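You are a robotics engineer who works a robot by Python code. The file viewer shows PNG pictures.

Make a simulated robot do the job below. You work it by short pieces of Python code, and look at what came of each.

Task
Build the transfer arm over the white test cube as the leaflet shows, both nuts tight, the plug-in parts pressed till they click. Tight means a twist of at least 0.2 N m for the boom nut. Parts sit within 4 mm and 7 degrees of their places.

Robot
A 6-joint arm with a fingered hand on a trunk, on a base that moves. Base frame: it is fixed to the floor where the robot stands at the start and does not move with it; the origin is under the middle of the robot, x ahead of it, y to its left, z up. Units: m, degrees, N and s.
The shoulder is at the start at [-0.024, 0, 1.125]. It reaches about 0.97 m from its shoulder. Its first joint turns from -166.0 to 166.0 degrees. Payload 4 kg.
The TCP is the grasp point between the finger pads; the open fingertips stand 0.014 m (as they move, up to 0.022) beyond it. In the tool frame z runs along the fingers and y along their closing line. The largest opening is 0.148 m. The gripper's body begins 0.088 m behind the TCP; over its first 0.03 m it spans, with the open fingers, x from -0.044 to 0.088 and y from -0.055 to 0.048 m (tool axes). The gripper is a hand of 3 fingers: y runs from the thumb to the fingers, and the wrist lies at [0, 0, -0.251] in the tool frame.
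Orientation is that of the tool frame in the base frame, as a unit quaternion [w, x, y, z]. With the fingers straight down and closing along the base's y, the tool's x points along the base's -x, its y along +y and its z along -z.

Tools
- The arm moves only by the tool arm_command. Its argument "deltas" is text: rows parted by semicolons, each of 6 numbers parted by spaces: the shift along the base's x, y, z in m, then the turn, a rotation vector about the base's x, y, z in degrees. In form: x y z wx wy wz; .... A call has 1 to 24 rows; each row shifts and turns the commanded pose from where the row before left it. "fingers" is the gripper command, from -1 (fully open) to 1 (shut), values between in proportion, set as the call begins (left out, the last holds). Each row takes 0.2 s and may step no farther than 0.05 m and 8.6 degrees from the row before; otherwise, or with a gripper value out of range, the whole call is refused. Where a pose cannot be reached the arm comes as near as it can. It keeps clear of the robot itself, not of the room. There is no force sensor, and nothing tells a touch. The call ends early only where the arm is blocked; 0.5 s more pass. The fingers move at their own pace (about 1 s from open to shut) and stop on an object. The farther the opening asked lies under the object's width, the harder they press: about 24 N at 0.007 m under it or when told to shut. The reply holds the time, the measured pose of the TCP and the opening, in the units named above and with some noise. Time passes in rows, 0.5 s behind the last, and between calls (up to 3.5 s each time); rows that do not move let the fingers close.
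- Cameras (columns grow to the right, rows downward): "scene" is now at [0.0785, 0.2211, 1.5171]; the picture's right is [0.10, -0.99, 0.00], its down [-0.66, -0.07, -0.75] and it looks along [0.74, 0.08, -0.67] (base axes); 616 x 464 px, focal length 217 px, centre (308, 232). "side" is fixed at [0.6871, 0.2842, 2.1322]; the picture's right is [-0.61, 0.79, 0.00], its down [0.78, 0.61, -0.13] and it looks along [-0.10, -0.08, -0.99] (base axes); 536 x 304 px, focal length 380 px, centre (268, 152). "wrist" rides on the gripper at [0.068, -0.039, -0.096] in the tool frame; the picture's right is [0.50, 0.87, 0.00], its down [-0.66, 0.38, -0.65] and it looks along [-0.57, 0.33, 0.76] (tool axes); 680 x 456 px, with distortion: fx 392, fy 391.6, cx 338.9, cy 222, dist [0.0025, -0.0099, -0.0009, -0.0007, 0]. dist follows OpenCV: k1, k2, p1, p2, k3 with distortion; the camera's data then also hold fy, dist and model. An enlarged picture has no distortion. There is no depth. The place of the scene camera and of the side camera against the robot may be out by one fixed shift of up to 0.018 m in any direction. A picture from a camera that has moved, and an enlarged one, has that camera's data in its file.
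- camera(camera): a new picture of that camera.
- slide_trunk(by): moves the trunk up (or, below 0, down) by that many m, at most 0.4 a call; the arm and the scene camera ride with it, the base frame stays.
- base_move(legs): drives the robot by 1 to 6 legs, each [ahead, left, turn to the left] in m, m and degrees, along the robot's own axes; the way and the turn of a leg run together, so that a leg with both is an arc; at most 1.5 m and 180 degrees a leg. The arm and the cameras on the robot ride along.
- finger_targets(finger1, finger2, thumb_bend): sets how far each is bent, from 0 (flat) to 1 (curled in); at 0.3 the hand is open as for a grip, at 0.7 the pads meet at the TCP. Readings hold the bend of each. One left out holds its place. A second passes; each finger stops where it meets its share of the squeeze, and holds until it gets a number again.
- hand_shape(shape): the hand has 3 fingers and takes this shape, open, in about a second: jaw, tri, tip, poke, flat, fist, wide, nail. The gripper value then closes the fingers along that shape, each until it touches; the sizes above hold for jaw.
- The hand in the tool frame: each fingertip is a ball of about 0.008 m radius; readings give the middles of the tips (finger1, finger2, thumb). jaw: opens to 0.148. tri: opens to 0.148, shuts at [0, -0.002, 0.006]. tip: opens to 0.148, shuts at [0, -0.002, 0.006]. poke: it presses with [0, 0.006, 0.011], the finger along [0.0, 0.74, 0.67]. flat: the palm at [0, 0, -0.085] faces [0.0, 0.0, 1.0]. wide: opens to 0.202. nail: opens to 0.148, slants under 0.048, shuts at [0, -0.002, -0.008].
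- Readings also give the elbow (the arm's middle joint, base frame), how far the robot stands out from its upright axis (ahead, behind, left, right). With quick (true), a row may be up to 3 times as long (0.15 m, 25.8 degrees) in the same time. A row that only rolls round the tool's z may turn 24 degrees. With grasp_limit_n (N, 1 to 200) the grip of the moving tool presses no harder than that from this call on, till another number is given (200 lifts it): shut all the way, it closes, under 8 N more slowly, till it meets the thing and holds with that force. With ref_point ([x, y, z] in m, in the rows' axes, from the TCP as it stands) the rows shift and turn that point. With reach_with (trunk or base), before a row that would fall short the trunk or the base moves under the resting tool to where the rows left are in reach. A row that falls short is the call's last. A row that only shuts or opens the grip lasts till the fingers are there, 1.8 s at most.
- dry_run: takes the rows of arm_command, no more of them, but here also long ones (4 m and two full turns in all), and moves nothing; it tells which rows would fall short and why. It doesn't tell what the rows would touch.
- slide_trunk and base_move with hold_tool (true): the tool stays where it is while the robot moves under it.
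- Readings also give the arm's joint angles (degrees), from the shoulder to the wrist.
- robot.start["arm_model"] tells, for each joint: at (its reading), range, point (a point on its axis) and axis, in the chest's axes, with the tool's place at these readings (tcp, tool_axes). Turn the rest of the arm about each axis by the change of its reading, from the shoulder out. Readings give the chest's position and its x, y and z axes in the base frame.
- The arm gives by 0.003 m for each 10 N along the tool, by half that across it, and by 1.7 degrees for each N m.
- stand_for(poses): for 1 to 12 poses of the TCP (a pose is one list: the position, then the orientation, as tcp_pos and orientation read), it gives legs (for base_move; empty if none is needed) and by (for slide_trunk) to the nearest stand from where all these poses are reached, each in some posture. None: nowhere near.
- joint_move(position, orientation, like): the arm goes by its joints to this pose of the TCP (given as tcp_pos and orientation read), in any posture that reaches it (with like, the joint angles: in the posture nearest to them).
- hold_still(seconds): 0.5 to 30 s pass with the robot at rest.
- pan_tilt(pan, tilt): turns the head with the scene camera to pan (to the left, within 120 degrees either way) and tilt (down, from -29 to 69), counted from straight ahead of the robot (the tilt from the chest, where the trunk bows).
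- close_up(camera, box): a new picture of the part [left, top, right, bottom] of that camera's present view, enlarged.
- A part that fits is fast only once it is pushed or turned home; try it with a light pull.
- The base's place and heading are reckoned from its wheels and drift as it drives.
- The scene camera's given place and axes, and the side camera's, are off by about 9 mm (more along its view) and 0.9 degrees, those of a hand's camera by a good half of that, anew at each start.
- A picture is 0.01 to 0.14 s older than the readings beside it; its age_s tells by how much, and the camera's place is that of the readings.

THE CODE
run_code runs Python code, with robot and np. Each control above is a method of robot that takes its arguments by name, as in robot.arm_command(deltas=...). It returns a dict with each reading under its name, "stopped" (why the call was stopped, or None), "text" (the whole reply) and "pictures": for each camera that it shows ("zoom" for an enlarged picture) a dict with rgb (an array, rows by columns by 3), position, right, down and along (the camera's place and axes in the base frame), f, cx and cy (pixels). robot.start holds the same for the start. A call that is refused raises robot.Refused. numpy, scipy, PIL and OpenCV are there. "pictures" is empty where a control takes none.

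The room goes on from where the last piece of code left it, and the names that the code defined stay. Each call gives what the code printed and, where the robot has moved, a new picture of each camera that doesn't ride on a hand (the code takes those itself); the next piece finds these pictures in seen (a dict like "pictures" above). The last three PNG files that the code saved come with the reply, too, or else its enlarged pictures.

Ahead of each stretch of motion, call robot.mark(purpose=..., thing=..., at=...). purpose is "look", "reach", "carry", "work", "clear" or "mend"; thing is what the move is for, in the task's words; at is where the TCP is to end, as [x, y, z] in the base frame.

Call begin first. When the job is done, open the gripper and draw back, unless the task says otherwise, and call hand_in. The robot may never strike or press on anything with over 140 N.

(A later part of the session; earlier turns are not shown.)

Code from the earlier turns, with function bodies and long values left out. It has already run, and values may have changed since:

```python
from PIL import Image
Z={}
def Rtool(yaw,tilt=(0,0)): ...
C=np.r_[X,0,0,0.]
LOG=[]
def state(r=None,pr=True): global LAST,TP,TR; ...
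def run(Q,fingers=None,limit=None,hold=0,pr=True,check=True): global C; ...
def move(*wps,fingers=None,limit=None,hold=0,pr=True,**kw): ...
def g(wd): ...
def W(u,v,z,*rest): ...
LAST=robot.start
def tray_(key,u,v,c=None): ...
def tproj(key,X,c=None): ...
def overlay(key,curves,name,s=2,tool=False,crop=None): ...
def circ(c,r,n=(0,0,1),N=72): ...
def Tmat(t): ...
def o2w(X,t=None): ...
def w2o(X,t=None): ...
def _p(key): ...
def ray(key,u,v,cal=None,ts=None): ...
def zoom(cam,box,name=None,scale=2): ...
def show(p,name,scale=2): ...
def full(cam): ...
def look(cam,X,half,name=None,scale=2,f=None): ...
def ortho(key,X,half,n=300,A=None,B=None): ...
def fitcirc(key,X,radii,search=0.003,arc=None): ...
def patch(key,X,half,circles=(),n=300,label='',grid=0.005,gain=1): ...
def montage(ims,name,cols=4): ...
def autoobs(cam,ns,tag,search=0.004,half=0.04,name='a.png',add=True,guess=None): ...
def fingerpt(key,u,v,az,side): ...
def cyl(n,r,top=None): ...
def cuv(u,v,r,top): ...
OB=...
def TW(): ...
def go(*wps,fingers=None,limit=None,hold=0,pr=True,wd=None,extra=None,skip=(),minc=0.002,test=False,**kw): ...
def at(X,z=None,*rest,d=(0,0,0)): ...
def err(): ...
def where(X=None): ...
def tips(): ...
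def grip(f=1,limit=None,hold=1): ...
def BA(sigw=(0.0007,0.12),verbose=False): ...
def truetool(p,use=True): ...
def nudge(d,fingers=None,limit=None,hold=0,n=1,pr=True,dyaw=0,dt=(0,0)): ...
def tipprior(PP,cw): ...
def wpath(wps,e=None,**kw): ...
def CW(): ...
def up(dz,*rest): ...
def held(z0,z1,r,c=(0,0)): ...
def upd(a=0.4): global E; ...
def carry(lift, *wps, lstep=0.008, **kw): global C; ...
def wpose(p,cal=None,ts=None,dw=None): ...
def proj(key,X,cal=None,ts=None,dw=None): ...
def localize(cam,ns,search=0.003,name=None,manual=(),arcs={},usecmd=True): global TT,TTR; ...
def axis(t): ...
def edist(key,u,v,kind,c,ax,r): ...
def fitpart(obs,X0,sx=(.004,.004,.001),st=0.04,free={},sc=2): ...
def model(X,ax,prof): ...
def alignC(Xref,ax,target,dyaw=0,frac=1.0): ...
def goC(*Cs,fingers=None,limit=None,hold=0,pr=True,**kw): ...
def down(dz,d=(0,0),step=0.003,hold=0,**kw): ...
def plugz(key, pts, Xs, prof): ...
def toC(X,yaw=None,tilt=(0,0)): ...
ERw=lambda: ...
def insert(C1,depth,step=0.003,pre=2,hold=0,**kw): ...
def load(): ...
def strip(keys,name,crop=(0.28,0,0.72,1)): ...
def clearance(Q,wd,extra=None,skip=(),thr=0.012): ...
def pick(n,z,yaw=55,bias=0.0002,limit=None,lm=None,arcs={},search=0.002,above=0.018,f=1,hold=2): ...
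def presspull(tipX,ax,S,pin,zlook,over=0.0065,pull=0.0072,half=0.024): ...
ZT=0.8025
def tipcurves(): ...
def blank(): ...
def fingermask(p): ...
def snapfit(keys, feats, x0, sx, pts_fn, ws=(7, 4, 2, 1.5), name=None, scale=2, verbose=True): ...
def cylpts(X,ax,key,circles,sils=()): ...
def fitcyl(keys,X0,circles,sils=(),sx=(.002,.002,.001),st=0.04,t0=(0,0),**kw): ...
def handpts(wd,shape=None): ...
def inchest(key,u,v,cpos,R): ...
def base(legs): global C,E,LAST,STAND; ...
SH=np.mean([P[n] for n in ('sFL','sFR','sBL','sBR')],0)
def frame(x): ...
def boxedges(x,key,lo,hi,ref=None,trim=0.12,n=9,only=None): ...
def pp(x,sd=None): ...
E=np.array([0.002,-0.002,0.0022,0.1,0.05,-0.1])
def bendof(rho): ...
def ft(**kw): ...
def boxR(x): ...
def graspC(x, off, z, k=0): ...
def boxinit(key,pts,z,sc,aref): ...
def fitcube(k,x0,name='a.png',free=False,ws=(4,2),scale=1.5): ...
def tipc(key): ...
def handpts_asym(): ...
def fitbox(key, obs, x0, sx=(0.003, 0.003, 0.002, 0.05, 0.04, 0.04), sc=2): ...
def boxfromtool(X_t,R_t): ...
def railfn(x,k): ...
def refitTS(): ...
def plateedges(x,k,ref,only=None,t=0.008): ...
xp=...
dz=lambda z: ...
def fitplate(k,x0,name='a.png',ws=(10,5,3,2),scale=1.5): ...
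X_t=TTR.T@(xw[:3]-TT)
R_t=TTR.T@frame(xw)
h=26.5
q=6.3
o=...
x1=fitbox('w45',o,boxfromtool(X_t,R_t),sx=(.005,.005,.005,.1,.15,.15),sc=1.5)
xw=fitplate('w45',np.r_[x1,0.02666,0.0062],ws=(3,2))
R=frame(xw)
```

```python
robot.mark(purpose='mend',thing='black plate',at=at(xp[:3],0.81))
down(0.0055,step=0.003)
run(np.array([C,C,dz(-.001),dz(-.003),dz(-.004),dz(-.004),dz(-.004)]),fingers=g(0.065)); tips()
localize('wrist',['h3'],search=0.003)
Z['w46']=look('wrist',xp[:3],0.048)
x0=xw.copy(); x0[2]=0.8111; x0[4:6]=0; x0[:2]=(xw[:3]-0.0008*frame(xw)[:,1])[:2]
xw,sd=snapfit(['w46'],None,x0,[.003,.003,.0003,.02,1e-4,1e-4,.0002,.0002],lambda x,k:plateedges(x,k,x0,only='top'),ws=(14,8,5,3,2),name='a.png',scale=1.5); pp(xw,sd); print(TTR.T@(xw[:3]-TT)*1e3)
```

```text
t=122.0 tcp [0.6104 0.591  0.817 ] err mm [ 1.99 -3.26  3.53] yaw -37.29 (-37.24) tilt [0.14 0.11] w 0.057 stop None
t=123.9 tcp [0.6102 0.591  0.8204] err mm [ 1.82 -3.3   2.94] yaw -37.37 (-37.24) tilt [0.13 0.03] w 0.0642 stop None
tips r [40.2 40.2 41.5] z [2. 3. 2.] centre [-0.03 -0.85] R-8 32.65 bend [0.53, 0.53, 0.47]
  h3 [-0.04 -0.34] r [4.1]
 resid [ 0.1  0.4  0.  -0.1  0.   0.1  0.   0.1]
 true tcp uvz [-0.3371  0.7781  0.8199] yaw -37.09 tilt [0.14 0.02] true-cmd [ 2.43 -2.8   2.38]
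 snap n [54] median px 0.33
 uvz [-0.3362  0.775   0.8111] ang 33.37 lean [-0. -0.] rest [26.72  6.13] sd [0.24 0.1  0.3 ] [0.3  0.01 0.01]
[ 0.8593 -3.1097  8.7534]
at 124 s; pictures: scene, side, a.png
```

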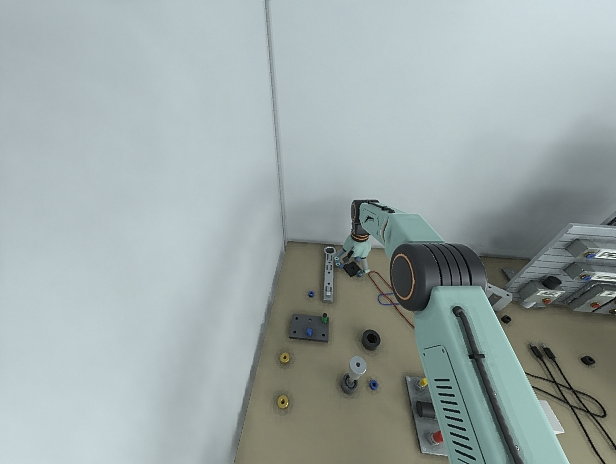

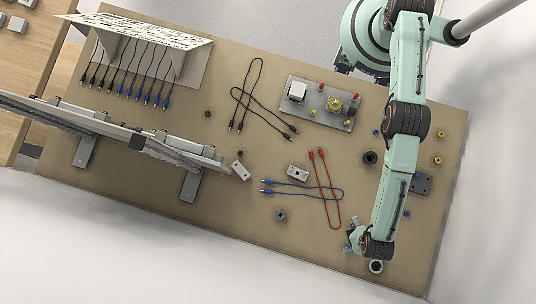

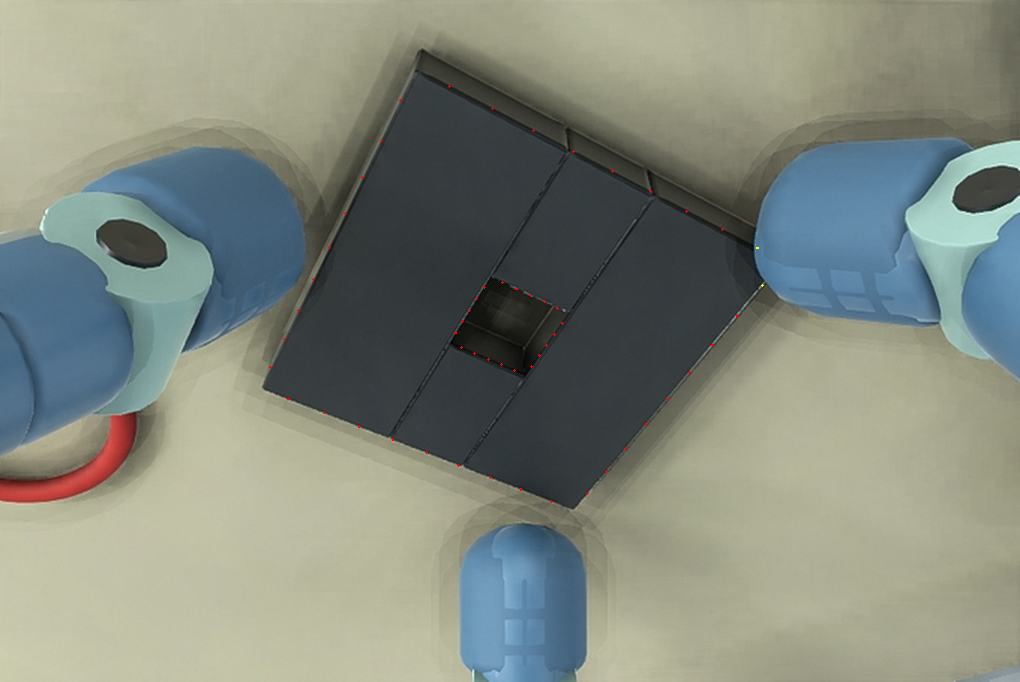

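```python
G=graspC(xw,0.0035,0.8112,k=-1); d=-frame(xw)[:,1]; tl=1.9*np.cross([0,0,1.],d)[:2]
C1=toC(G,G[3],tl); print(C1-C)
goC(C1+[0,0,0.006,0,0,0],C1,step=0.005,blend=0.002,astep=2); load(); tips()
run(np.array([C,dz(.001),dz(.002),dz(.0035),dz(.005),dz(.006),dz(.006),dz(.006)]),fingers=g(0.046),limit=6); load(); tips()
localize('wrist',['h3'],search=0.003,usecmd=False)
print('tips above table',[round(float((TT+TTR@t)[2]-ZT)*1e3,1) for t in np.array(LAST['fingertips'])])
Z['w47']=look('wrist',xp[:3],0.045)
xw=fitplate('w47',xw)
```

```text
[-0.0005  0.0009 -0.0087  1.2635  1.4034 -1.1284]
t=124.9 tcp [0.6101 0.5917 0.8123] err mm [ 2.19 -3.53  3.44] yaw -35.81 (-35.98) tilt [ 1.3  -0.88] w 0.0642 stop None
z give mm 1.0 (~3 N)
tips r [40.2 40.2 41.5] z [2. 3. 2.] centre [-0.03 -0.85] R-8 32.65 bend [0.53, 0.53, 0.47]
t=126.4 tcp [0.6096 0.5926 0.8105] err mm [ 1.74 -2.62  7.67] yaw -35.74 (-35.98) tilt [ 1.49 -1.27] w 0.058 stop None
z give mm 5.4 (~18 N)
tips r [37.3 36.6 35.9] z [-2.5 -2.1 -0.8] centre [0.38 0.7 ] R-8 28.61 bend [0.57, 0.57, 0.48]
  h3 [-0.8  -0.93] r [4.06]
 resid [-0.   1.2  0.3 -0.3 -0.1  0.2 -0.   0.3]
 true tcp uvz [-0.3378  0.7783  0.8104] yaw -35.48 tilt [ 1.5 -1.3] true-cmd [ 2.88 -2.98  7.57]
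tips above table [10.9, 10.7, 7.4]
 snap n [61] median px 0.47
 uvz [-0.3364  0.7759  0.8101] ang 34.34 lean [ 0.13 -0.58] rest [26.72  6.19] sd [0.36 0.12 0.52] [0.39 0.42 0.77]
 in tool [ 0.1183 -2.7212  0.2372]
at 126 s; pictures: scene, side, a.png
```

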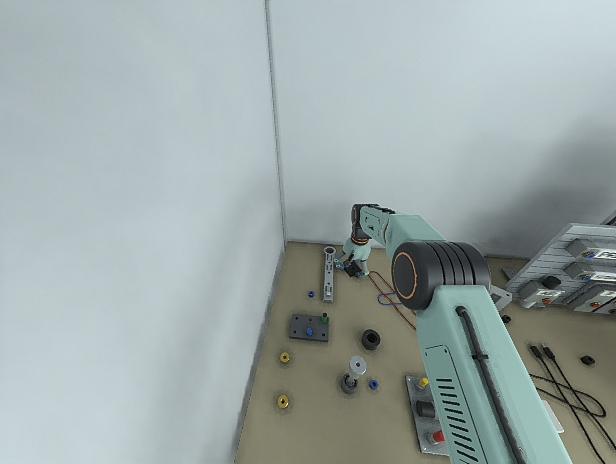

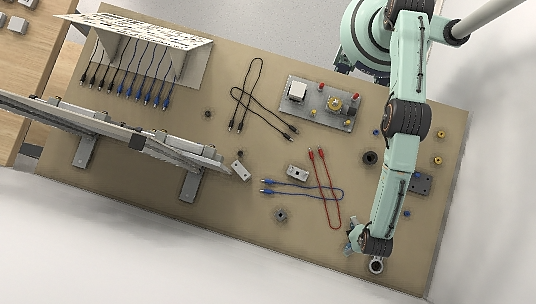

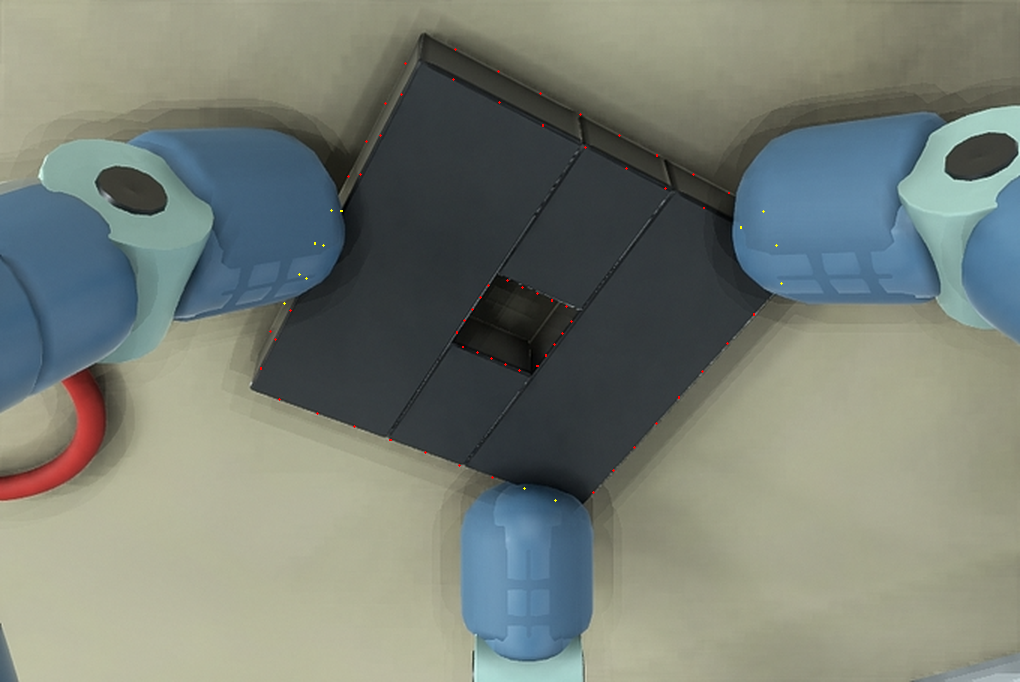

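```python
C1=C.copy(); C1[4:]-=tl*0.62; C1[2]+=0.0003
run(np.array([C,(C+C1)/2,C1,C1])); load(); tips()
localize('wrist',['h3'],search=0.003,usecmd=False)
print('tips above table',[round(float((TT+TTR@t)[2]-ZT)*1e3,1) for t in np.array(LAST['fingertips'])])
Z['w48']=look('wrist',xp[:3],0.045)
xw=fitplate('w48',xw)
```

```text
t=127.1 tcp [0.6099 0.5928 0.8103] err mm [ 2.   -2.38  7.15] yaw -35.76 (-35.98) tilt [ 0.8 -0.7] w 0.0578 stop None
z give mm 4.8 (~16 N)
tips r [35.4 36.6 35.9] z [-2.9 -2.1 -0.8] centre [-0.66  0.08] R-8 27.98 bend [0.57, 0.57, 0.48]
  h3 [-1.12 -0.35] r [4.1]
 resid [-0.3  0.9  0.4 -0.3 -0.2  0.2 -0.1  0.2]
 true tcp uvz [-0.3378  0.7783  0.8099] yaw -35.50 tilt [ 0.8  -0.73] true-cmd [ 2.9  -2.99  6.77]
tips above table [10.5, 9.9, 7.5]
 snap n [60] median px 0.45
 uvz [-0.3364  0.7761  0.8098] ang 34.35 lean [ 0.07 -0.84] rest [26.72  6.22] sd [0.41 0.12 0.57] [0.45 0.5  0.79]
 in tool [ 0.056  -2.5802  0.0414]
at 127 s; pictures: scene, side, a.png
```

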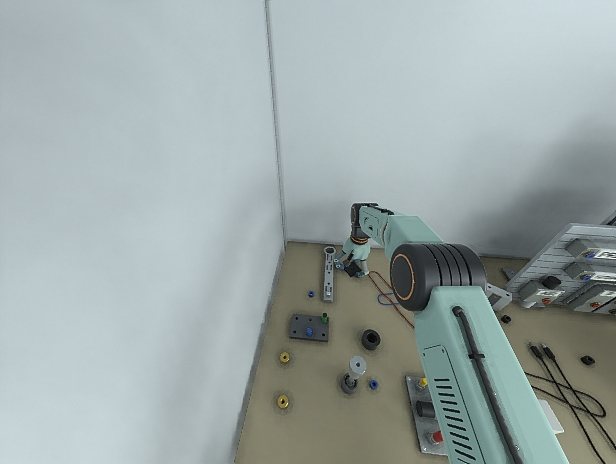

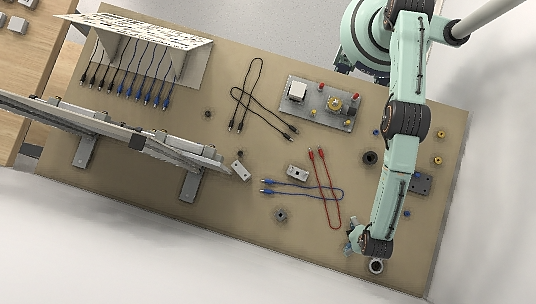

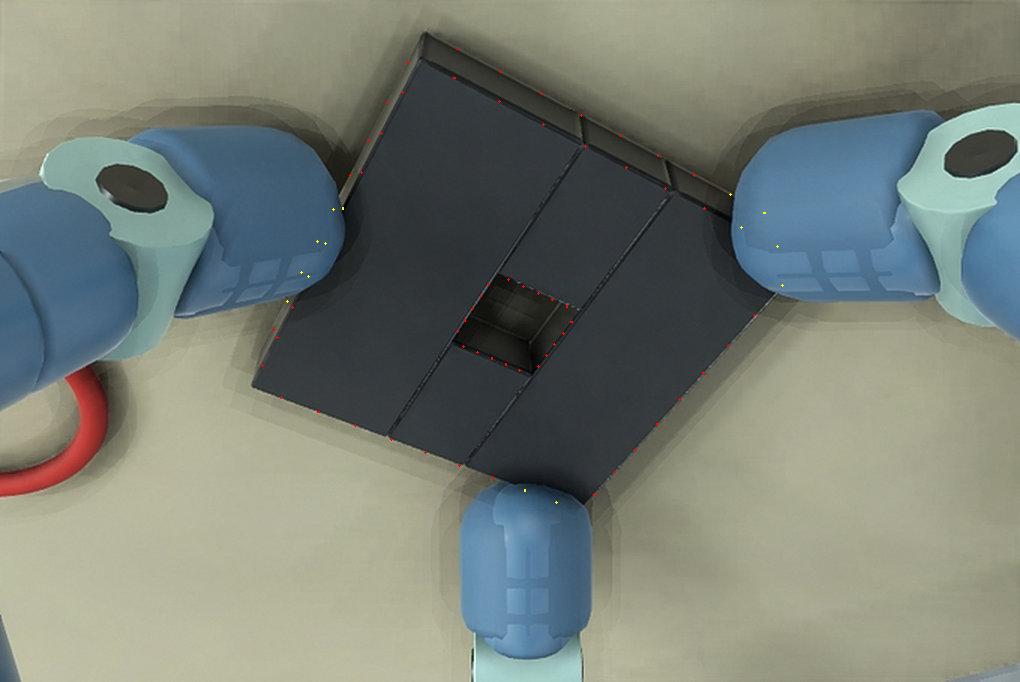

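```python
C1=C.copy(); C1[4:]-=tl*0.45
robot.mark(purpose='carry',thing='black plate',at=at(SH,0.868))
X_t=TTR.T@(xw[:3]-TT); R_t=TTR.T@frame(xw)
run(np.array([C,C1,C1]+[C1+[0,0,z,0,0,0] for z in (.002,.004,.009,.016)])); tips()
localize('wrist',['h3'],search=0.003)
Z['w49']=look('wrist',TT,0.045)
xw=fitplate('w49',np.r_[boxfromtool(X_t,R_t),xw[6:]])
```

```text
t=128.8 tcp [0.6118 0.5911 0.8205] err mm [ 3.97 -4.08  1.43] yaw -35.69 (-35.98) tilt [-0.16 -0.02] w 0.0578 stop None
tips r [34.8 35.5 33.1] z [-1.9 -1.9 -0.8] centre [-0.45  1.4 ] R-8 26.53 bend [0.57, 0.57, 0.5]
  h3 [0.61 0.25] r [4.06]
 resid [-0.5  0.6  0.6 -0.2 -0.3  0.1 -0.1  0.2]
 true tcp uvz [-0.3369  0.7784  0.8208] yaw -35.43 tilt [-0.17 -0.04] true-cmd [ 3.34 -3.77  1.7 ]
 snap n [40] median px 0.26
 uvz [-0.3345  0.7761  0.8171] ang 33.61 lean [ 0.31 -2.61] rest [26.72  5.22] sd [0.37 0.13 0.56] [0.49 0.71 0.93]
 in tool [-0.7242 -3.2488  3.7215]
at 129 s; pictures: scene, side, a.png
```

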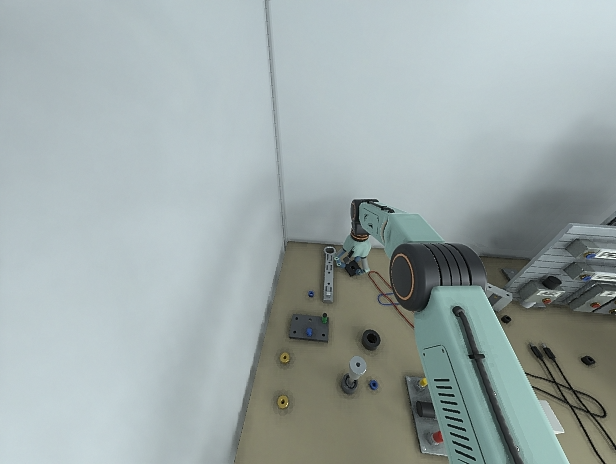

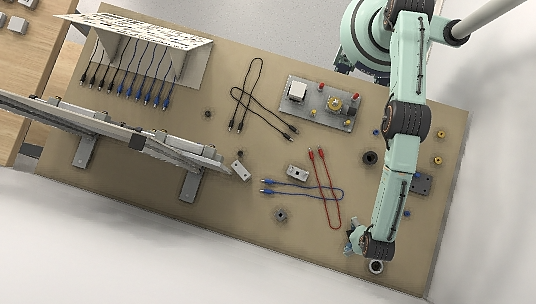

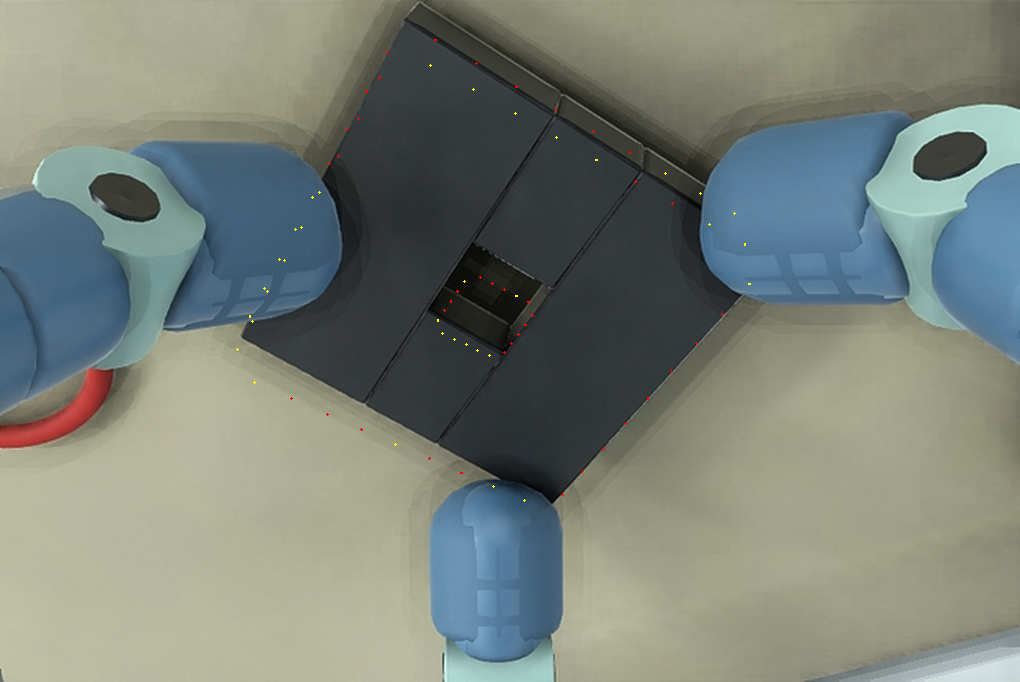

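```python
robot.mark(purpose='mend',thing='black plate',at=at(xp[:3],0.81))
down(0.005,step=0.003)
run(np.array([C,C,dz(-.001),dz(-.003),dz(-.004),dz(-.004),dz(-.004)]),fingers=g(0.064)); tips()
localize('wrist',['h3'],search=0.003)
Z['w46']=look('wrist',xp[:3],0.048)
x0=xw.copy(); x0[2]=0.8111; x0[4:6]=0; x0[:2]=np.array(W(-0.336,0.7745,0))[:2]; x0[6:]=[0.02666,0.0062]
xw,sd=snapfit(['w46'],None,x0,[.003,.003,.0003,.02,1e-4,1e-4,.0002,.0002],lambda x,k:plateedges(x,k,x0,only='top'),ws=(14,8,5,3,2),name='a.png',scale=1); pp(xw,sd); print(TTR.T@(xw[:3]-TT)*1e3)
```

```text
t=129.8 tcp [0.6111 0.5924 0.8167] err mm [ 3.25 -2.75  2.63] yaw -35.80 (-35.98) tilt [-0.17 -0.02] w 0.0579 stop None
t=131.7 tcp [0.6095 0.5922 0.8212] err mm [ 1.65 -3.04  3.04] yaw -35.82 (-35.98) tilt [-0.2  -0.02] w 0.0628 stop None
tips r [39.8 40.  38.7] z [1.3 1.1 1.6] centre [-0.12  0.77] R-8 31.47 bend [0.54, 0.54, 0.47]
  h3 [-0.83  0.15] r [4.1]
 resid [-0.4  0.7  0.5 -0.2 -0.2  0.1 -0.1  0.2]
 true tcp uvz [-0.3379  0.7777  0.8202] yaw -35.56 tilt [-0.21 -0.04] true-cmd [ 2.3  -3.11  2.06]
 snap n [54] median px 0.32
 uvz [-0.3375  0.7759  0.8111] ang 33.72 lean [-0.  0.] rest [26.73  6.14] sd [0.24 0.09 0.31] [0.27 0.01 0.01]
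[ 0.7395 -1.6674  9.058 ]
at 132 s; pictures: scene, side, a.png
```

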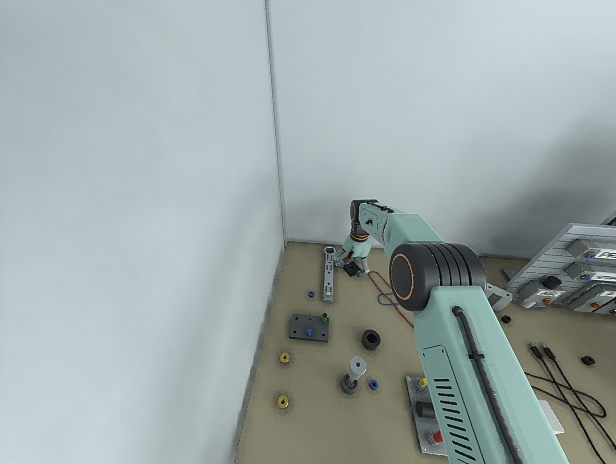

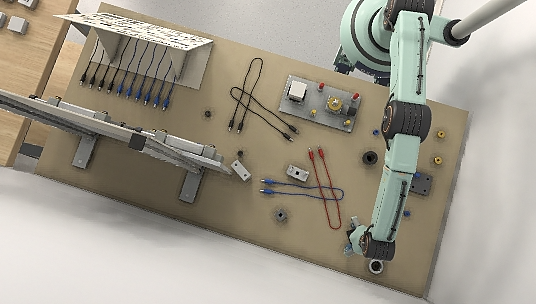

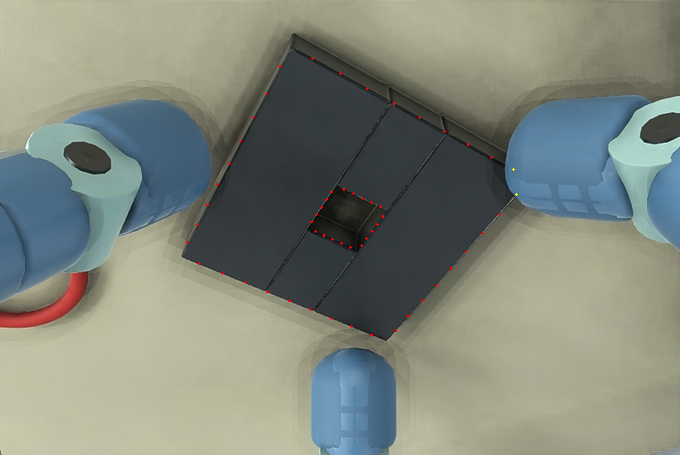

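```python
blank()
```

```text
at 132 s; pictures: n.png
```

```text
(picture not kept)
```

```python
print(xw, xp, C, E, OB.keys())
Z['w']=full('wrist'); show('w','a.png')
```

```text
[ 0.6054  0.5911  0.8111  0.5885 -0.      0.      0.0267  0.0061] [0.6073 0.5892 0.8111 0.5642 0.     0.     0.0267 0.0064] [  0.6079   0.5952   0.8181 -35.979   -0.1304   0.2103] [ 0.0023 -0.0028  0.0018  0.1486  0.0615 -0.0831] dict_keys(['stem', 'bush', 'green', 'bplug', 'rods', 'rblock', 'shaft', 'gear', 'motor', 'tray', 'slide', 'nut1', 'nut2', 'blueA', 'blueB', 'blk1', 'blk2', 'cw', 'boom', 'redFL', 'yelBL', 'redFR', 'yelBR', 'cubeT'])
at 132 s; pictures: a.png
```

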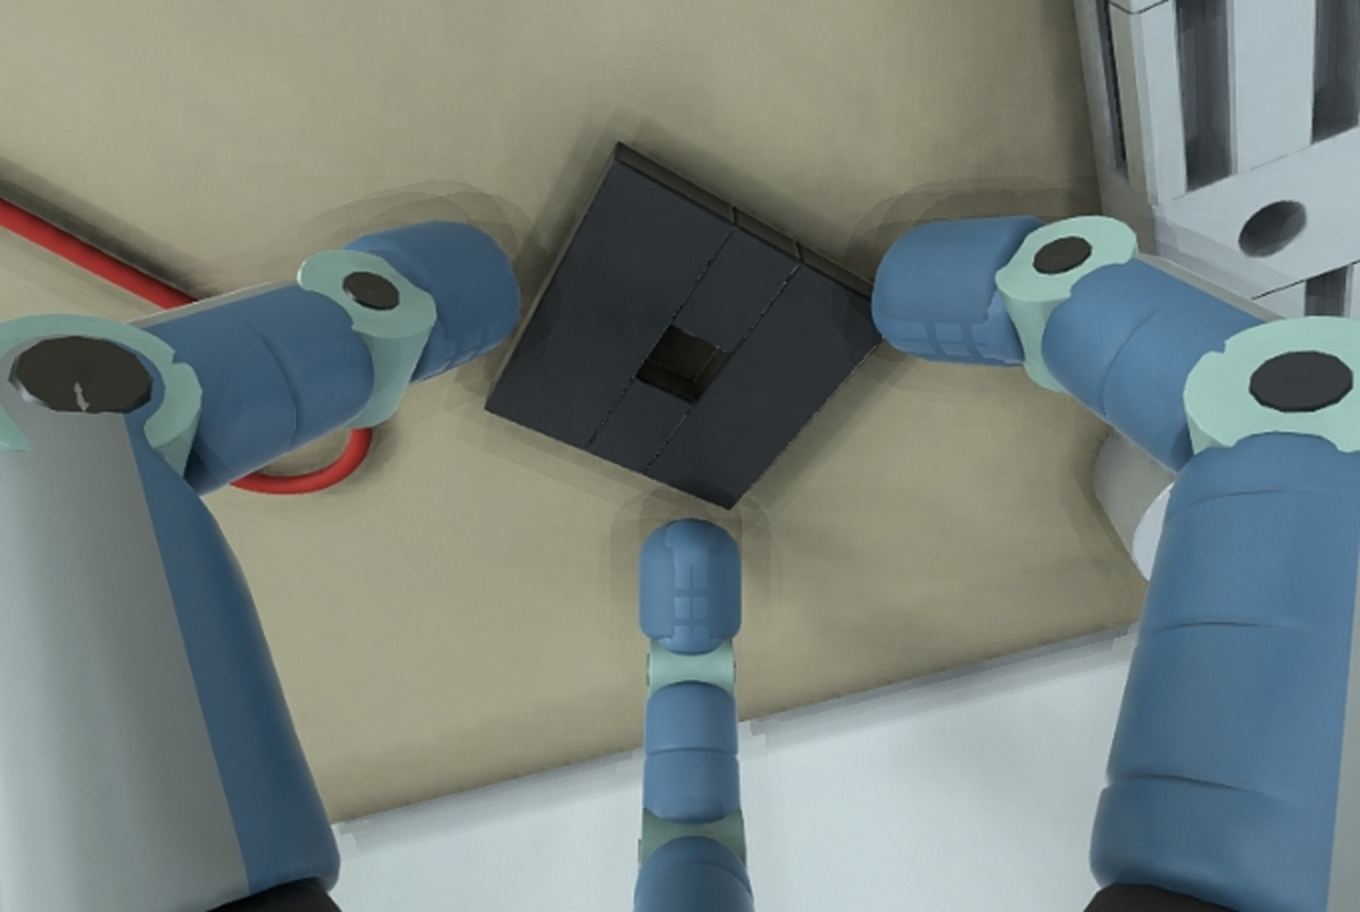

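```python
blank()
```

```text
at 132 s; pictures: n.png
```

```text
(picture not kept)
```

```python
for l in LOG[-26:]:
    T=np.array(l[7])
    print('%.1f'%l[0],'Cz %.4f'%l[1][2],'tilt',np.round(l[1][4:],2),'TPz %.4f'%l[2][2],'w',l[5],l[9],'r',np.round(np.linalg.norm(T[:,:2],axis=1)*1e3,1),'z',np.round(T[:,2]*1e3,1))
print(robot.start.keys()); print(LAST['text'])
blank()
```

```text
92.0 Cz 0.9687 tilt [-0.07 -0.33] TPz 0.9714 w 0.056 nail r [36.6 36.3 35.8] z [-3.2 -3.4 -3. ]
93.5 Cz 0.9686 tilt [-0.07 -0.33] TPz 0.9721 w 0.056 nail r [36.6 36.3 35.8] z [-3.2 -3.4 -3. ]
94.4 Cz 0.9686 tilt [-0.07 -0.33] TPz 0.9713 w 0.1372 jaw r [81.  79.7 77.8] z [7.5 7.3 7.4]
95.9 Cz 0.9686 tilt [-0.07 -0.33] TPz 0.9713 w 0.0736 fingers r [34.9 35.5 65.3] z [9.1 8.2 6.2]
99.3 Cz 0.8758 tilt [-0.05  0.1 ] TPz 0.8811 w 0.0684 fingers r [30.8 29.4 64.3] z [6.4 6.1 6.1]
100.5 Cz 0.8368 tilt [-0.27  0.13] TPz 0.8405 w 0.0684 fingers r [30.8 29.4 64.3] z [6.4 6.1 6.1]
101.5 Cz 0.8368 tilt [-0.27  0.13] TPz 0.8401 w 0.0482 fingers r [25.5 25.2 43.6] z [7.4 7.8 7.3]
106.8 Cz 0.8990 tilt [-0.18  0.12] TPz 0.9000 w 0.0474 fingers r [24.4 24.5 44.2] z [6.5 6.7 6.3]
107.8 Cz 0.8924 tilt [0.27 0.03] TPz 0.8950 w 0.0474 fingers r [24.4 24.5 44.2] z [6.5 6.7 6.3]
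108.8 Cz 0.8829 tilt [0.27 0.03] TPz 0.8862 w 0.0474 fingers r [24.4 24.5 44.5] z [6.5 6.7 6.4]
110.1 Cz 0.8829 tilt [0.27 0.03] TPz 0.8870 w 0.1 jaw r [57.7 57.8 57.9] z [5.9 5.8 5.9]
113.7 Cz 0.8827 tilt [-0.18  0.06] TPz 0.8852 w 0.1001 jaw r [57.7 57.8 56.6] z [5.9 5.8 5.7]
114.6 Cz 0.8827 tilt [-0.18  0.06] TPz 0.8850 w 0.1424 nail r [81.4 81.5 80.4] z [5.6 6.1 7.1]
116.5 Cz 0.8357 tilt [-0.18  0.06] TPz 0.8369 w 0.0658 nail r [33.7 34.4 39.1] z [-0.3  0.6  3.5]
117.5 Cz 0.8357 tilt [-0.18  0.06] TPz 0.8369 w 0.0631 nail r [39.1 40.  39.9] z [0.5 1.3 1.4]
118.8 Cz 0.8085 tilt [0.11 0.15] TPz 0.8108 w 0.0629 nail r [40.4 40.  39.9] z [1.1 1.5 1.4]
120.3 Cz 0.8040 tilt [0.11 0.15] TPz 0.8096 w 0.0583 nail r [36.8 36.3 33.6] z [-1.2 -1.9 -3.4]
121.2 Cz 0.8190 tilt [0.11 0.15] TPz 0.8220 w 0.0571 nail r [34.1 34.8 31.7] z [-2.1 -1.8 -2.8]
122.0 Cz 0.8135 tilt [0.11 0.15] TPz 0.8170 w 0.057 nail r [34.1 34.6 31.7] z [-2.1 -1.6 -3.7]
123.9 Cz 0.8175 tilt [0.11 0.15] TPz 0.8204 w 0.0642 nail r [40.2 40.2 41.5] z [2. 3. 2.]
124.9 Cz 0.8088 tilt [ 1.52 -0.98] TPz 0.8123 w 0.0642 nail r [40.2 40.2 41.5] z [2. 3. 2.]
126.4 Cz 0.8028 tilt [ 1.52 -0.98] TPz 0.8105 w 0.058 nail r [37.3 36.6 35.9] z [-2.5 -2.1 -0.8]
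127.1 Cz 0.8031 tilt [ 0.56 -0.29] TPz 0.8103 w 0.0578 nail r [35.4 36.6 35.9] z [-2.9 -2.1 -0.8]
128.8 Cz 0.8191 tilt [-0.13  0.21] TPz 0.8205 w 0.0578 nail r [34.8 35.5 33.1] z [-1.9 -1.9 -0.8]
129.8 Cz 0.8141 tilt [-0.13  0.21] TPz 0.8167 w 0.0579 nail r [34.8 34.9 33.1] z [-1.9 -1.5 -0.8]
131.7 Cz 0.8181 tilt [-0.13  0.21] TPz 0.8212 w 0.0628 nail r [39.8 40.  38.7] z [1.3 1.1 1.6]
dict_keys(['stopped', 'text', 'clock', 'tcp_pos', 'orientation', 'width', 'shape', 'bend', 'fingertips', 'joint angles', 'elbow', 'trunk travel left (down, up)', 'robot x, y, heading', 'stands out', 'chest position', 'chest axes', 'head pan, tilt', 'pictures', 'arm_model'])
clock: 131.7
tcp_pos: [0.6091, 0.5926, 0.8193]
orientation: [0.0, 0.307, 0.952, 0.0]
width: 0.0628
shape: nail
bend: [0.54, 0.54, 0.47]
fingertips: [[0.0343, 0.0201, 0.0013], [-0.0347, 0.0198, 0.0011], [-0.0001, -0.0387, 0.0016]]
joint angles: [-8.4, 57.5, 0.0, 48.3, -1.6, 64.8, -24.9]
elbow: [0.3246, 0.4332, 1.1817]
joints allow a turn about the tool's z of: [190.0, -140.0]
trunk travel left (down, up): [-0.225, 0.092]
robot x, y, heading: [0.0358, 0.2746, 20.4]
stands out: [0.72, 0.302, 0.33, 0.26]
chest position: [-0.0219, 0.2518, 1.0782]
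chest axes: [[0.9246, 0.3416, -0.1685], [-0.3465, 0.938, 0.0], [0.158, 0.0584, 0.9857]]
head pan, tilt: [6.0, 41.8]
at 132 s; pictures: n.png
```

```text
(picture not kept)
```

```python
localize('wrist',[])
G=graspC(xw,0.0033,0.8105,k=-1); d=-frame(xw)[:,1]; tl=0.6*np.cross([0,0,1.],d)[:2]
print(G,tl, 'thumb dir check',np.round(-TTR[:,1],3),np.round(d,3))
C1=toC(G[:3],G[3],tl); print(C1-C)
Rn=Rtool(C1[3],C1[4:]); print('thumb dz mm',(Rn@[0,-0.039,0])[2]*1e3)
robot.mark(purpose='mend',thing='black square plate',at=[float(a) for a in C1[:3]])
Q=np.array([C,np.r_[C1[:2],C[2]-0.002,C1[3:]],C1+[0,0,0.004,0,0,0],C1+[0,0,0.0015,0,0,0],C1])
run(Q); load(); tips()
Z['w']=full('wrist'); show('w','a.png',1.5)
```

```text
resid [-0.  0. -0.  0.  0.  0.]
 true tcp uvz [-0.3384  0.7773  0.8201] yaw -35.53 tilt [-0.2  -0.02] true-cmd [ 1.81 -2.79  1.98]
[np.float64(0.6073576197736696), np.float64(0.593738390888721), np.float64(0.8105), np.float64(-35.48231461775269)] [ 0.4886 -0.3483] thumb dir check [-0.581 -0.814  0.003] [-0.58  -0.814  0.   ]
[ 0.0009  0.0014 -0.0096  0.0502  0.6905 -0.3276]
thumb dz mm -0.35558534917374834
t=133.0 tcp [0.6115 0.5932 0.8118] err mm [ 2.74 -3.39  3.31] yaw -35.75 (-35.93) tilt [ 0.49 -0.22] w 0.0628 stop None
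z give mm 1.0 (~3 N)
tips r [40.5 40.  38.7] z [0.5 1.1 1.6] centre [0.31 1.02] R-8 31.73 bend [0.54, 0.54, 0.47]
at 133 s; pictures: scene, side, a.png
```

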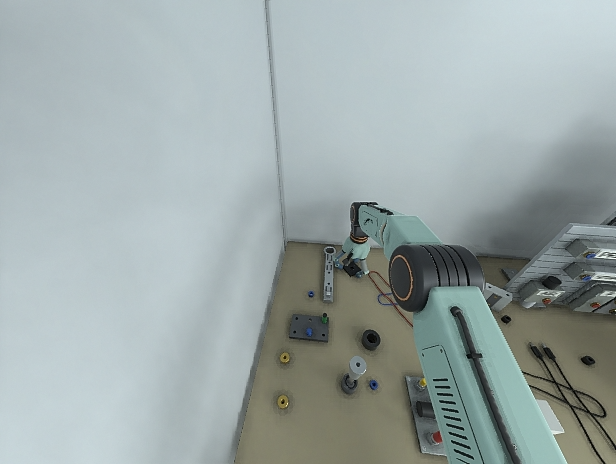

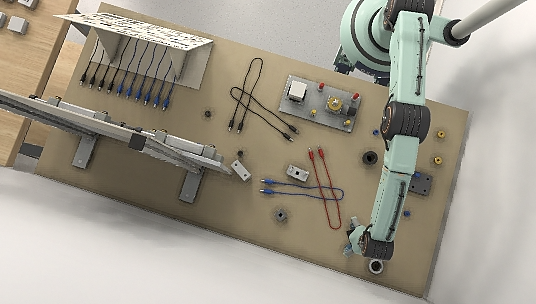

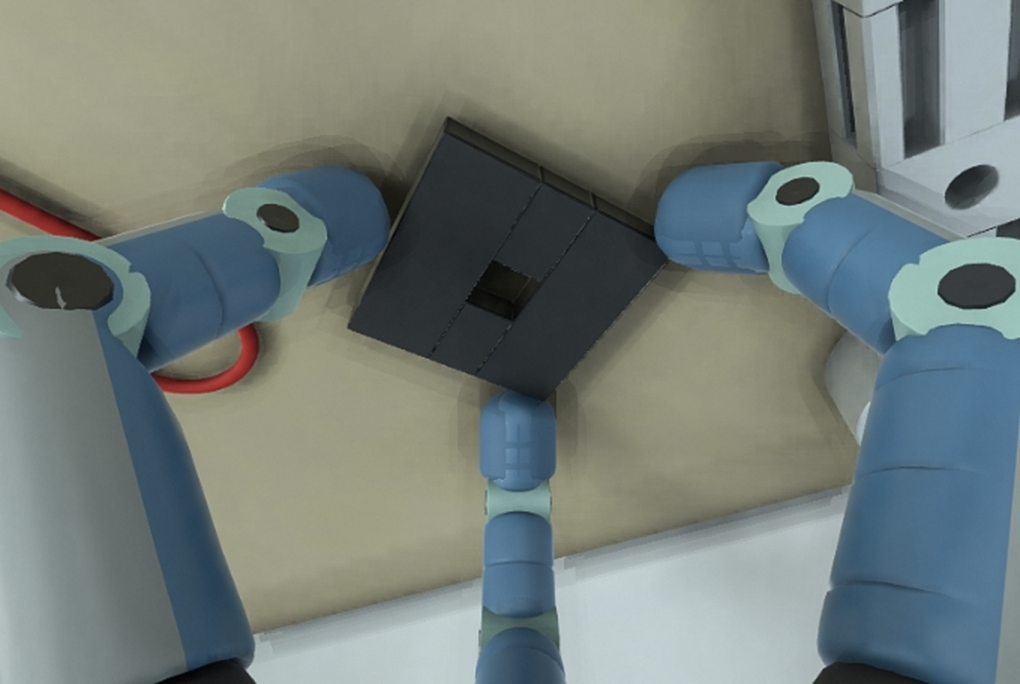

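```python
Q=np.array([C,C,dz(0.0008),dz(0.0015),dz(0.0015),dz(0.0015)])
run(Q,fingers=1,limit=12); load(); tips()
localize('wrist',[])
Z['w']=full('wrist'); show('w','a.png',1.5)
x1=fitplate('w',xw,name='b.png')
```

```text
t=134.9 tcp [0.6107 0.5928 0.8117] err mm [ 2.   -3.75  4.67] yaw -35.79 (-35.93) tilt [ 0.3  -0.32] w 0.056 stop None
z give mm 2.5 (~8 N)
tips r [36.  35.7 31.2] z [-3.2 -3.  -2.3] centre [0.15 3.32] R-8 26.52 bend [0.57, 0.57, 0.5]
 resid [ 0. -0.  0.  0.  0.  0.]
 true tcp uvz [-0.3388  0.7787  0.8102] yaw -35.51 tilt [ 0.31 -0.32] true-cmd [ 2.12 -3.28  3.21]
 snap n [56] median px 0.20
 uvz [-0.3381  0.7773  0.8088] ang 33.51 lean [ 0.11 -0.32] rest [26.73  6.34] sd [0.63 0.18 0.87] [0.58 0.71 1.02]
 in tool [ 0.2158 -1.6011  1.3953]
at 135 s; pictures: scene, side, a.png, b.png
```

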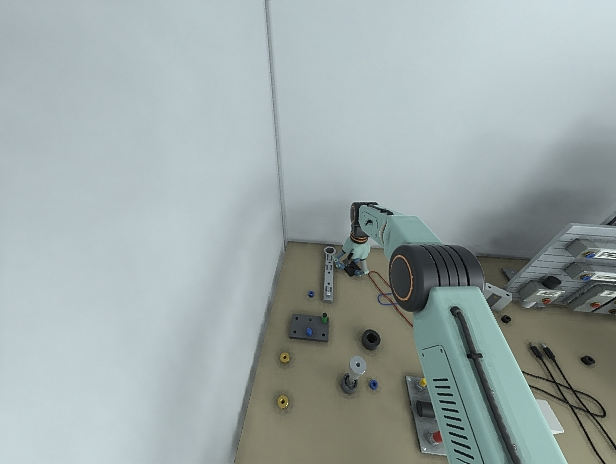

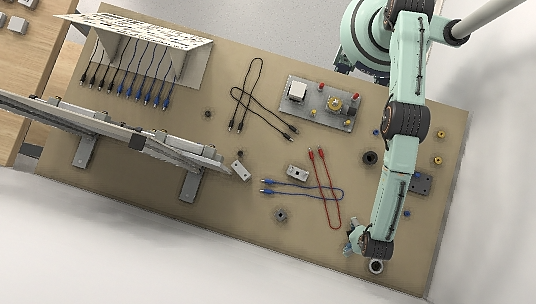

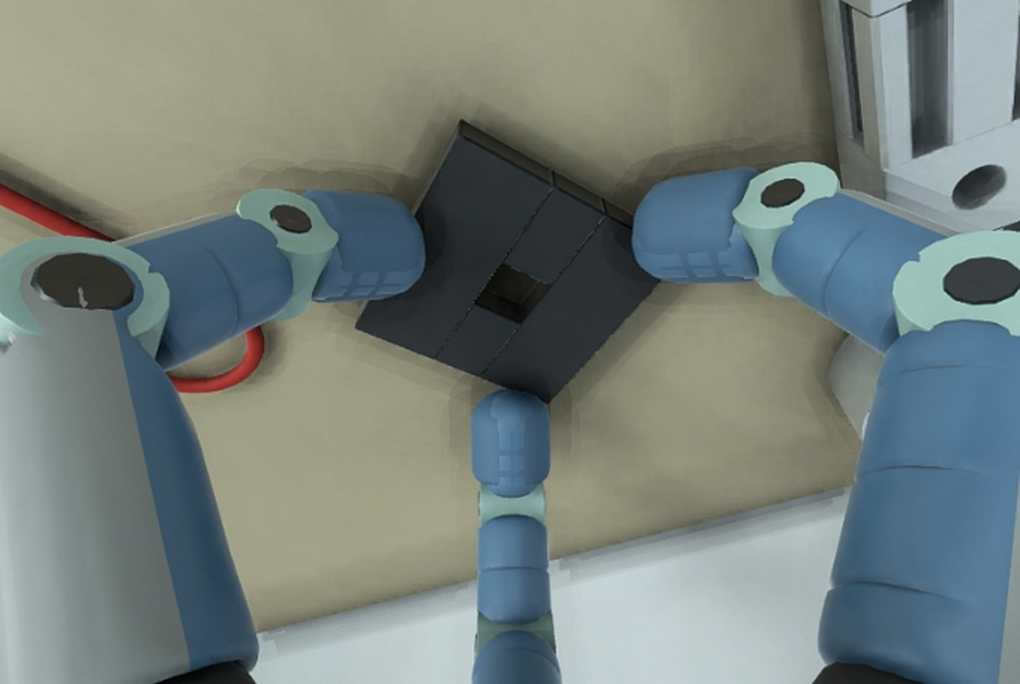

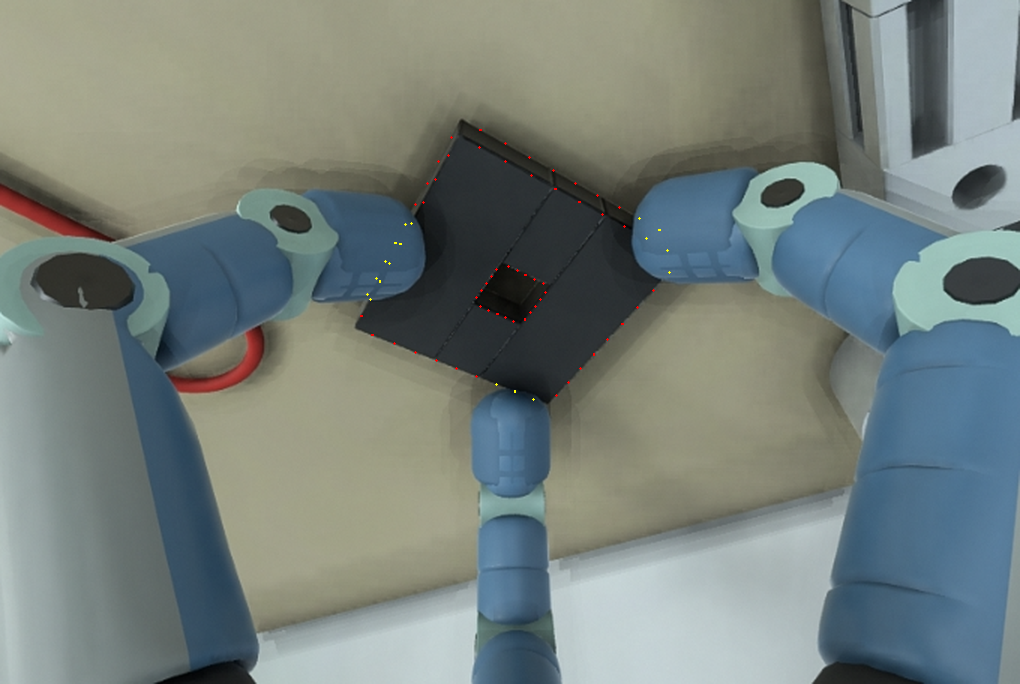

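```python
down(0.0045,step=0.0015,hold=2); load(); tips()
localize('wrist',[],usecmd=False)
Z['w']=full('wrist')
x1=fitplate('w',xw,name='b.png')
```

```text
t=136.0 tcp [0.6105 0.5938 0.8104] err mm [ 1.76 -2.78  7.87] yaw -35.87 (-35.93) tilt [ 0.41 -0.18] w 0.0553 stop None
z give mm 6.3 (~21 N)
tips r [35.9 35.7 29.8] z [-3.  -3.  -3.5] centre [0.08 4.31] R-8 26.11 bend [0.58, 0.57, 0.5]
 resid [0. 0. 0. 0. 0. 0.]
 true tcp uvz [-0.3387  0.7789  0.8106] yaw -35.58 tilt [ 0.41 -0.18] true-cmd [ 2.32 -3.28  8.12]
 snap n [55] median px 0.22
 uvz [-0.3382  0.7778  0.8096] ang 33.48 lean [ 0.11 -0.2 ] rest [26.73  6.33] sd [0.64 0.18 0.9 ] [0.58 0.76 0.98]
 in tool [ 0.1733 -1.1846  1.0146]
at 136 s; pictures: scene, side, b.png
```

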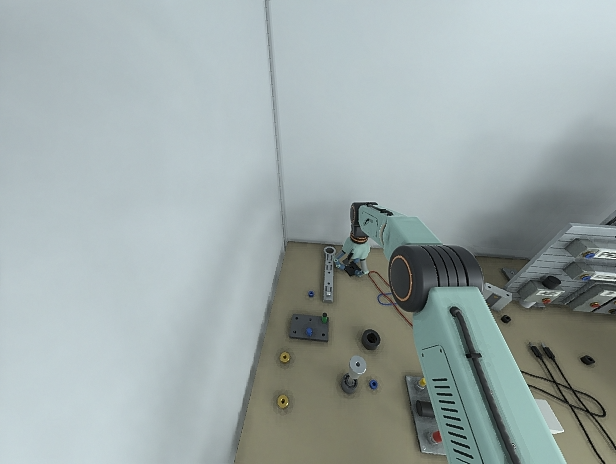

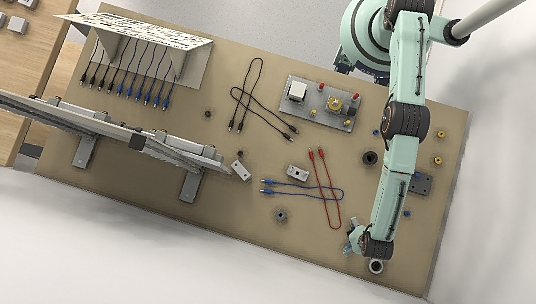

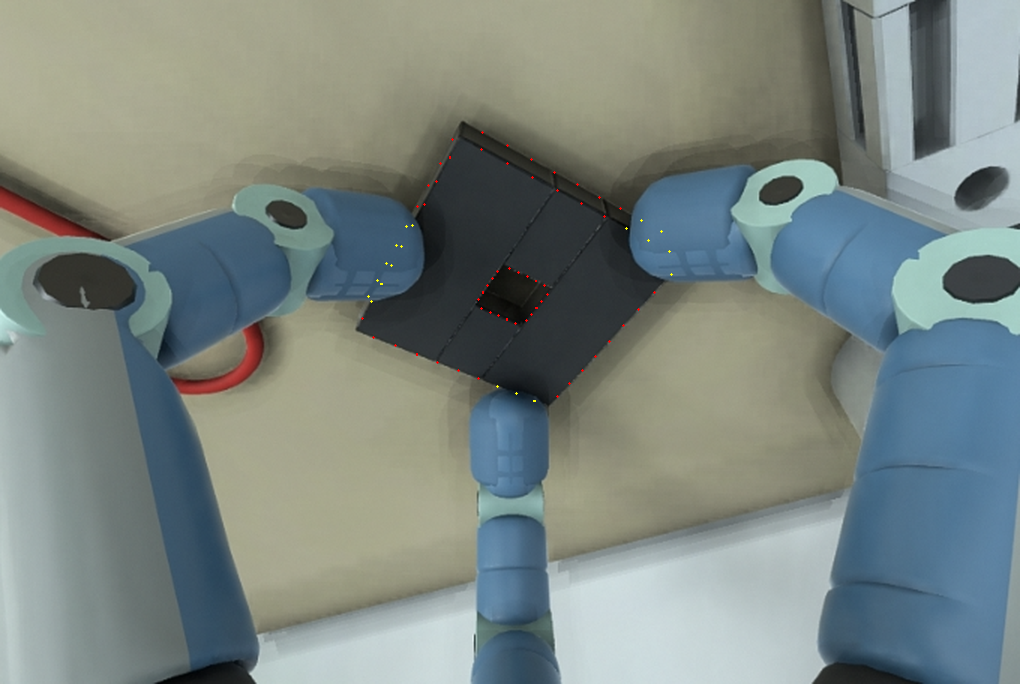

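```python
for l in LOG:
    if l[9]=='nail' and l[0]<95:
        T=np.array(l[7])
        print('%.1f'%l[0],'Cz %.4f'%l[1][2],'tilt',np.round(l[1][4:],2),'TPz %.4f'%l[2][2],l[8][2],'w',l[5],l[9],'r',np.round(np.linalg.norm(T[:,:2],axis=1)*1e3,1),'z',np.round(T[:,2]*1e3,1))
T=np.array(LAST['fingertips'])
f=full('wrist'); ims=[]
for i,t in enumerate(T):
    X=TT+TTR@t; Z['t%d'%i]=look('wrist',X,0.02,f=f); p=Z['t%d'%i]
    o=wpose(p)[0]; n=(X-o)/np.linalg.norm(X-o)
    overlay('t%d'%i,[circ(X,0.008,n),(x1[:3]+np.array([[1,1,0],[1,-1,0],[-1,-1,0],[-1,1,0],[1,1,0]])*0.02666@frame(x1).T,'yellow')],'t%d.png'%i,s=1)
    ims.append(Image.open('t%d.png'%i).copy())
montage(ims,'a.png',2)
Z['s']=look('scene',x1[:3],0.06,'b.png',1.5)
import os
for i in range(3): os.remove('t%d.png'%i)
```

```text
75.0 Cz 0.8809 tilt [-0.21 -0.33] TPz 0.8824 0.8819 w 0.1389 nail r [80.8 81.1 81.3] z [6.2 6.4 5.9]
77.5 Cz 0.8809 tilt [-0.21 -0.33] TPz 0.8824 0.8819 w 0.0475 nail r [29.1 29.  31.7] z [-9.1 -8.4 -7.5]
78.6 Cz 0.8435 tilt [-0.21 -0.33] TPz 0.8446 0.8436 w 0.054 nail r [35.8 35.8 35.9] z [-4.4 -4.  -3. ]
80.0 Cz 0.8435 tilt [-0.21 -0.33] TPz 0.8453 0.8456 w 0.054 nail r [35.8 35.8 35.9] z [-4.4 -4.  -3. ]
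81.4 Cz 0.8003 tilt [ 0.1  -0.13] TPz 0.8044 0.8034 w 0.0506 nail r [34.3 33.8 34. ] z [-6.5 -6.  -5.6]
82.8 Cz 0.7988 tilt [ 0.1  -0.13] TPz 0.8027 0.8019 w 0.0441 nail r [25.5 26.1 29.5] z [-8.8 -9.2 -8.3]
83.6 Cz 0.8148 tilt [ 0.1  -0.13] TPz 0.8175 0.8172 w 0.0435 nail r [25.5 26.1 30.4] z [-8.8 -9.2 -9.1]
84.6 Cz 0.8148 tilt [ 0.1  -0.13] TPz 0.8174 0.8171 w 0.0435 nail r [25.5 26.1 30.4] z [-8.8 -9.2 -9.1]
87.6 Cz 0.9005 tilt [-0.21 -0.33] TPz 0.9016 0.9011 w 0.0434 nail r [25.3 25.2 30.3] z [-9.2 -8.4 -7.6]
89.2 Cz 0.8550 tilt [-2.87 -0.93] TPz 0.8560 0.8553 w 0.0434 nail r [25.3 25.2 30.3] z [-9.2 -8.4 -7.6]
90.1 Cz 0.8560 tilt [-2.87 -0.93] TPz 0.8582 0.8565 w 0.0519 nail r [35.5 34.1 34.1] z [-4.6 -3.9 -3.9]
92.0 Cz 0.9687 tilt [-0.07 -0.33] TPz 0.9714 0.9709 w 0.056 nail r [36.6 36.3 35.8] z [-3.2 -3.4 -3. ]
93.5 Cz 0.9686 tilt [-0.07 -0.33] TPz 0.9721 0.97 w 0.056 nail r [36.6 36.3 35.8] z [-3.2 -3.4 -3. ]
at 136 s; pictures: a.png, b.png
```

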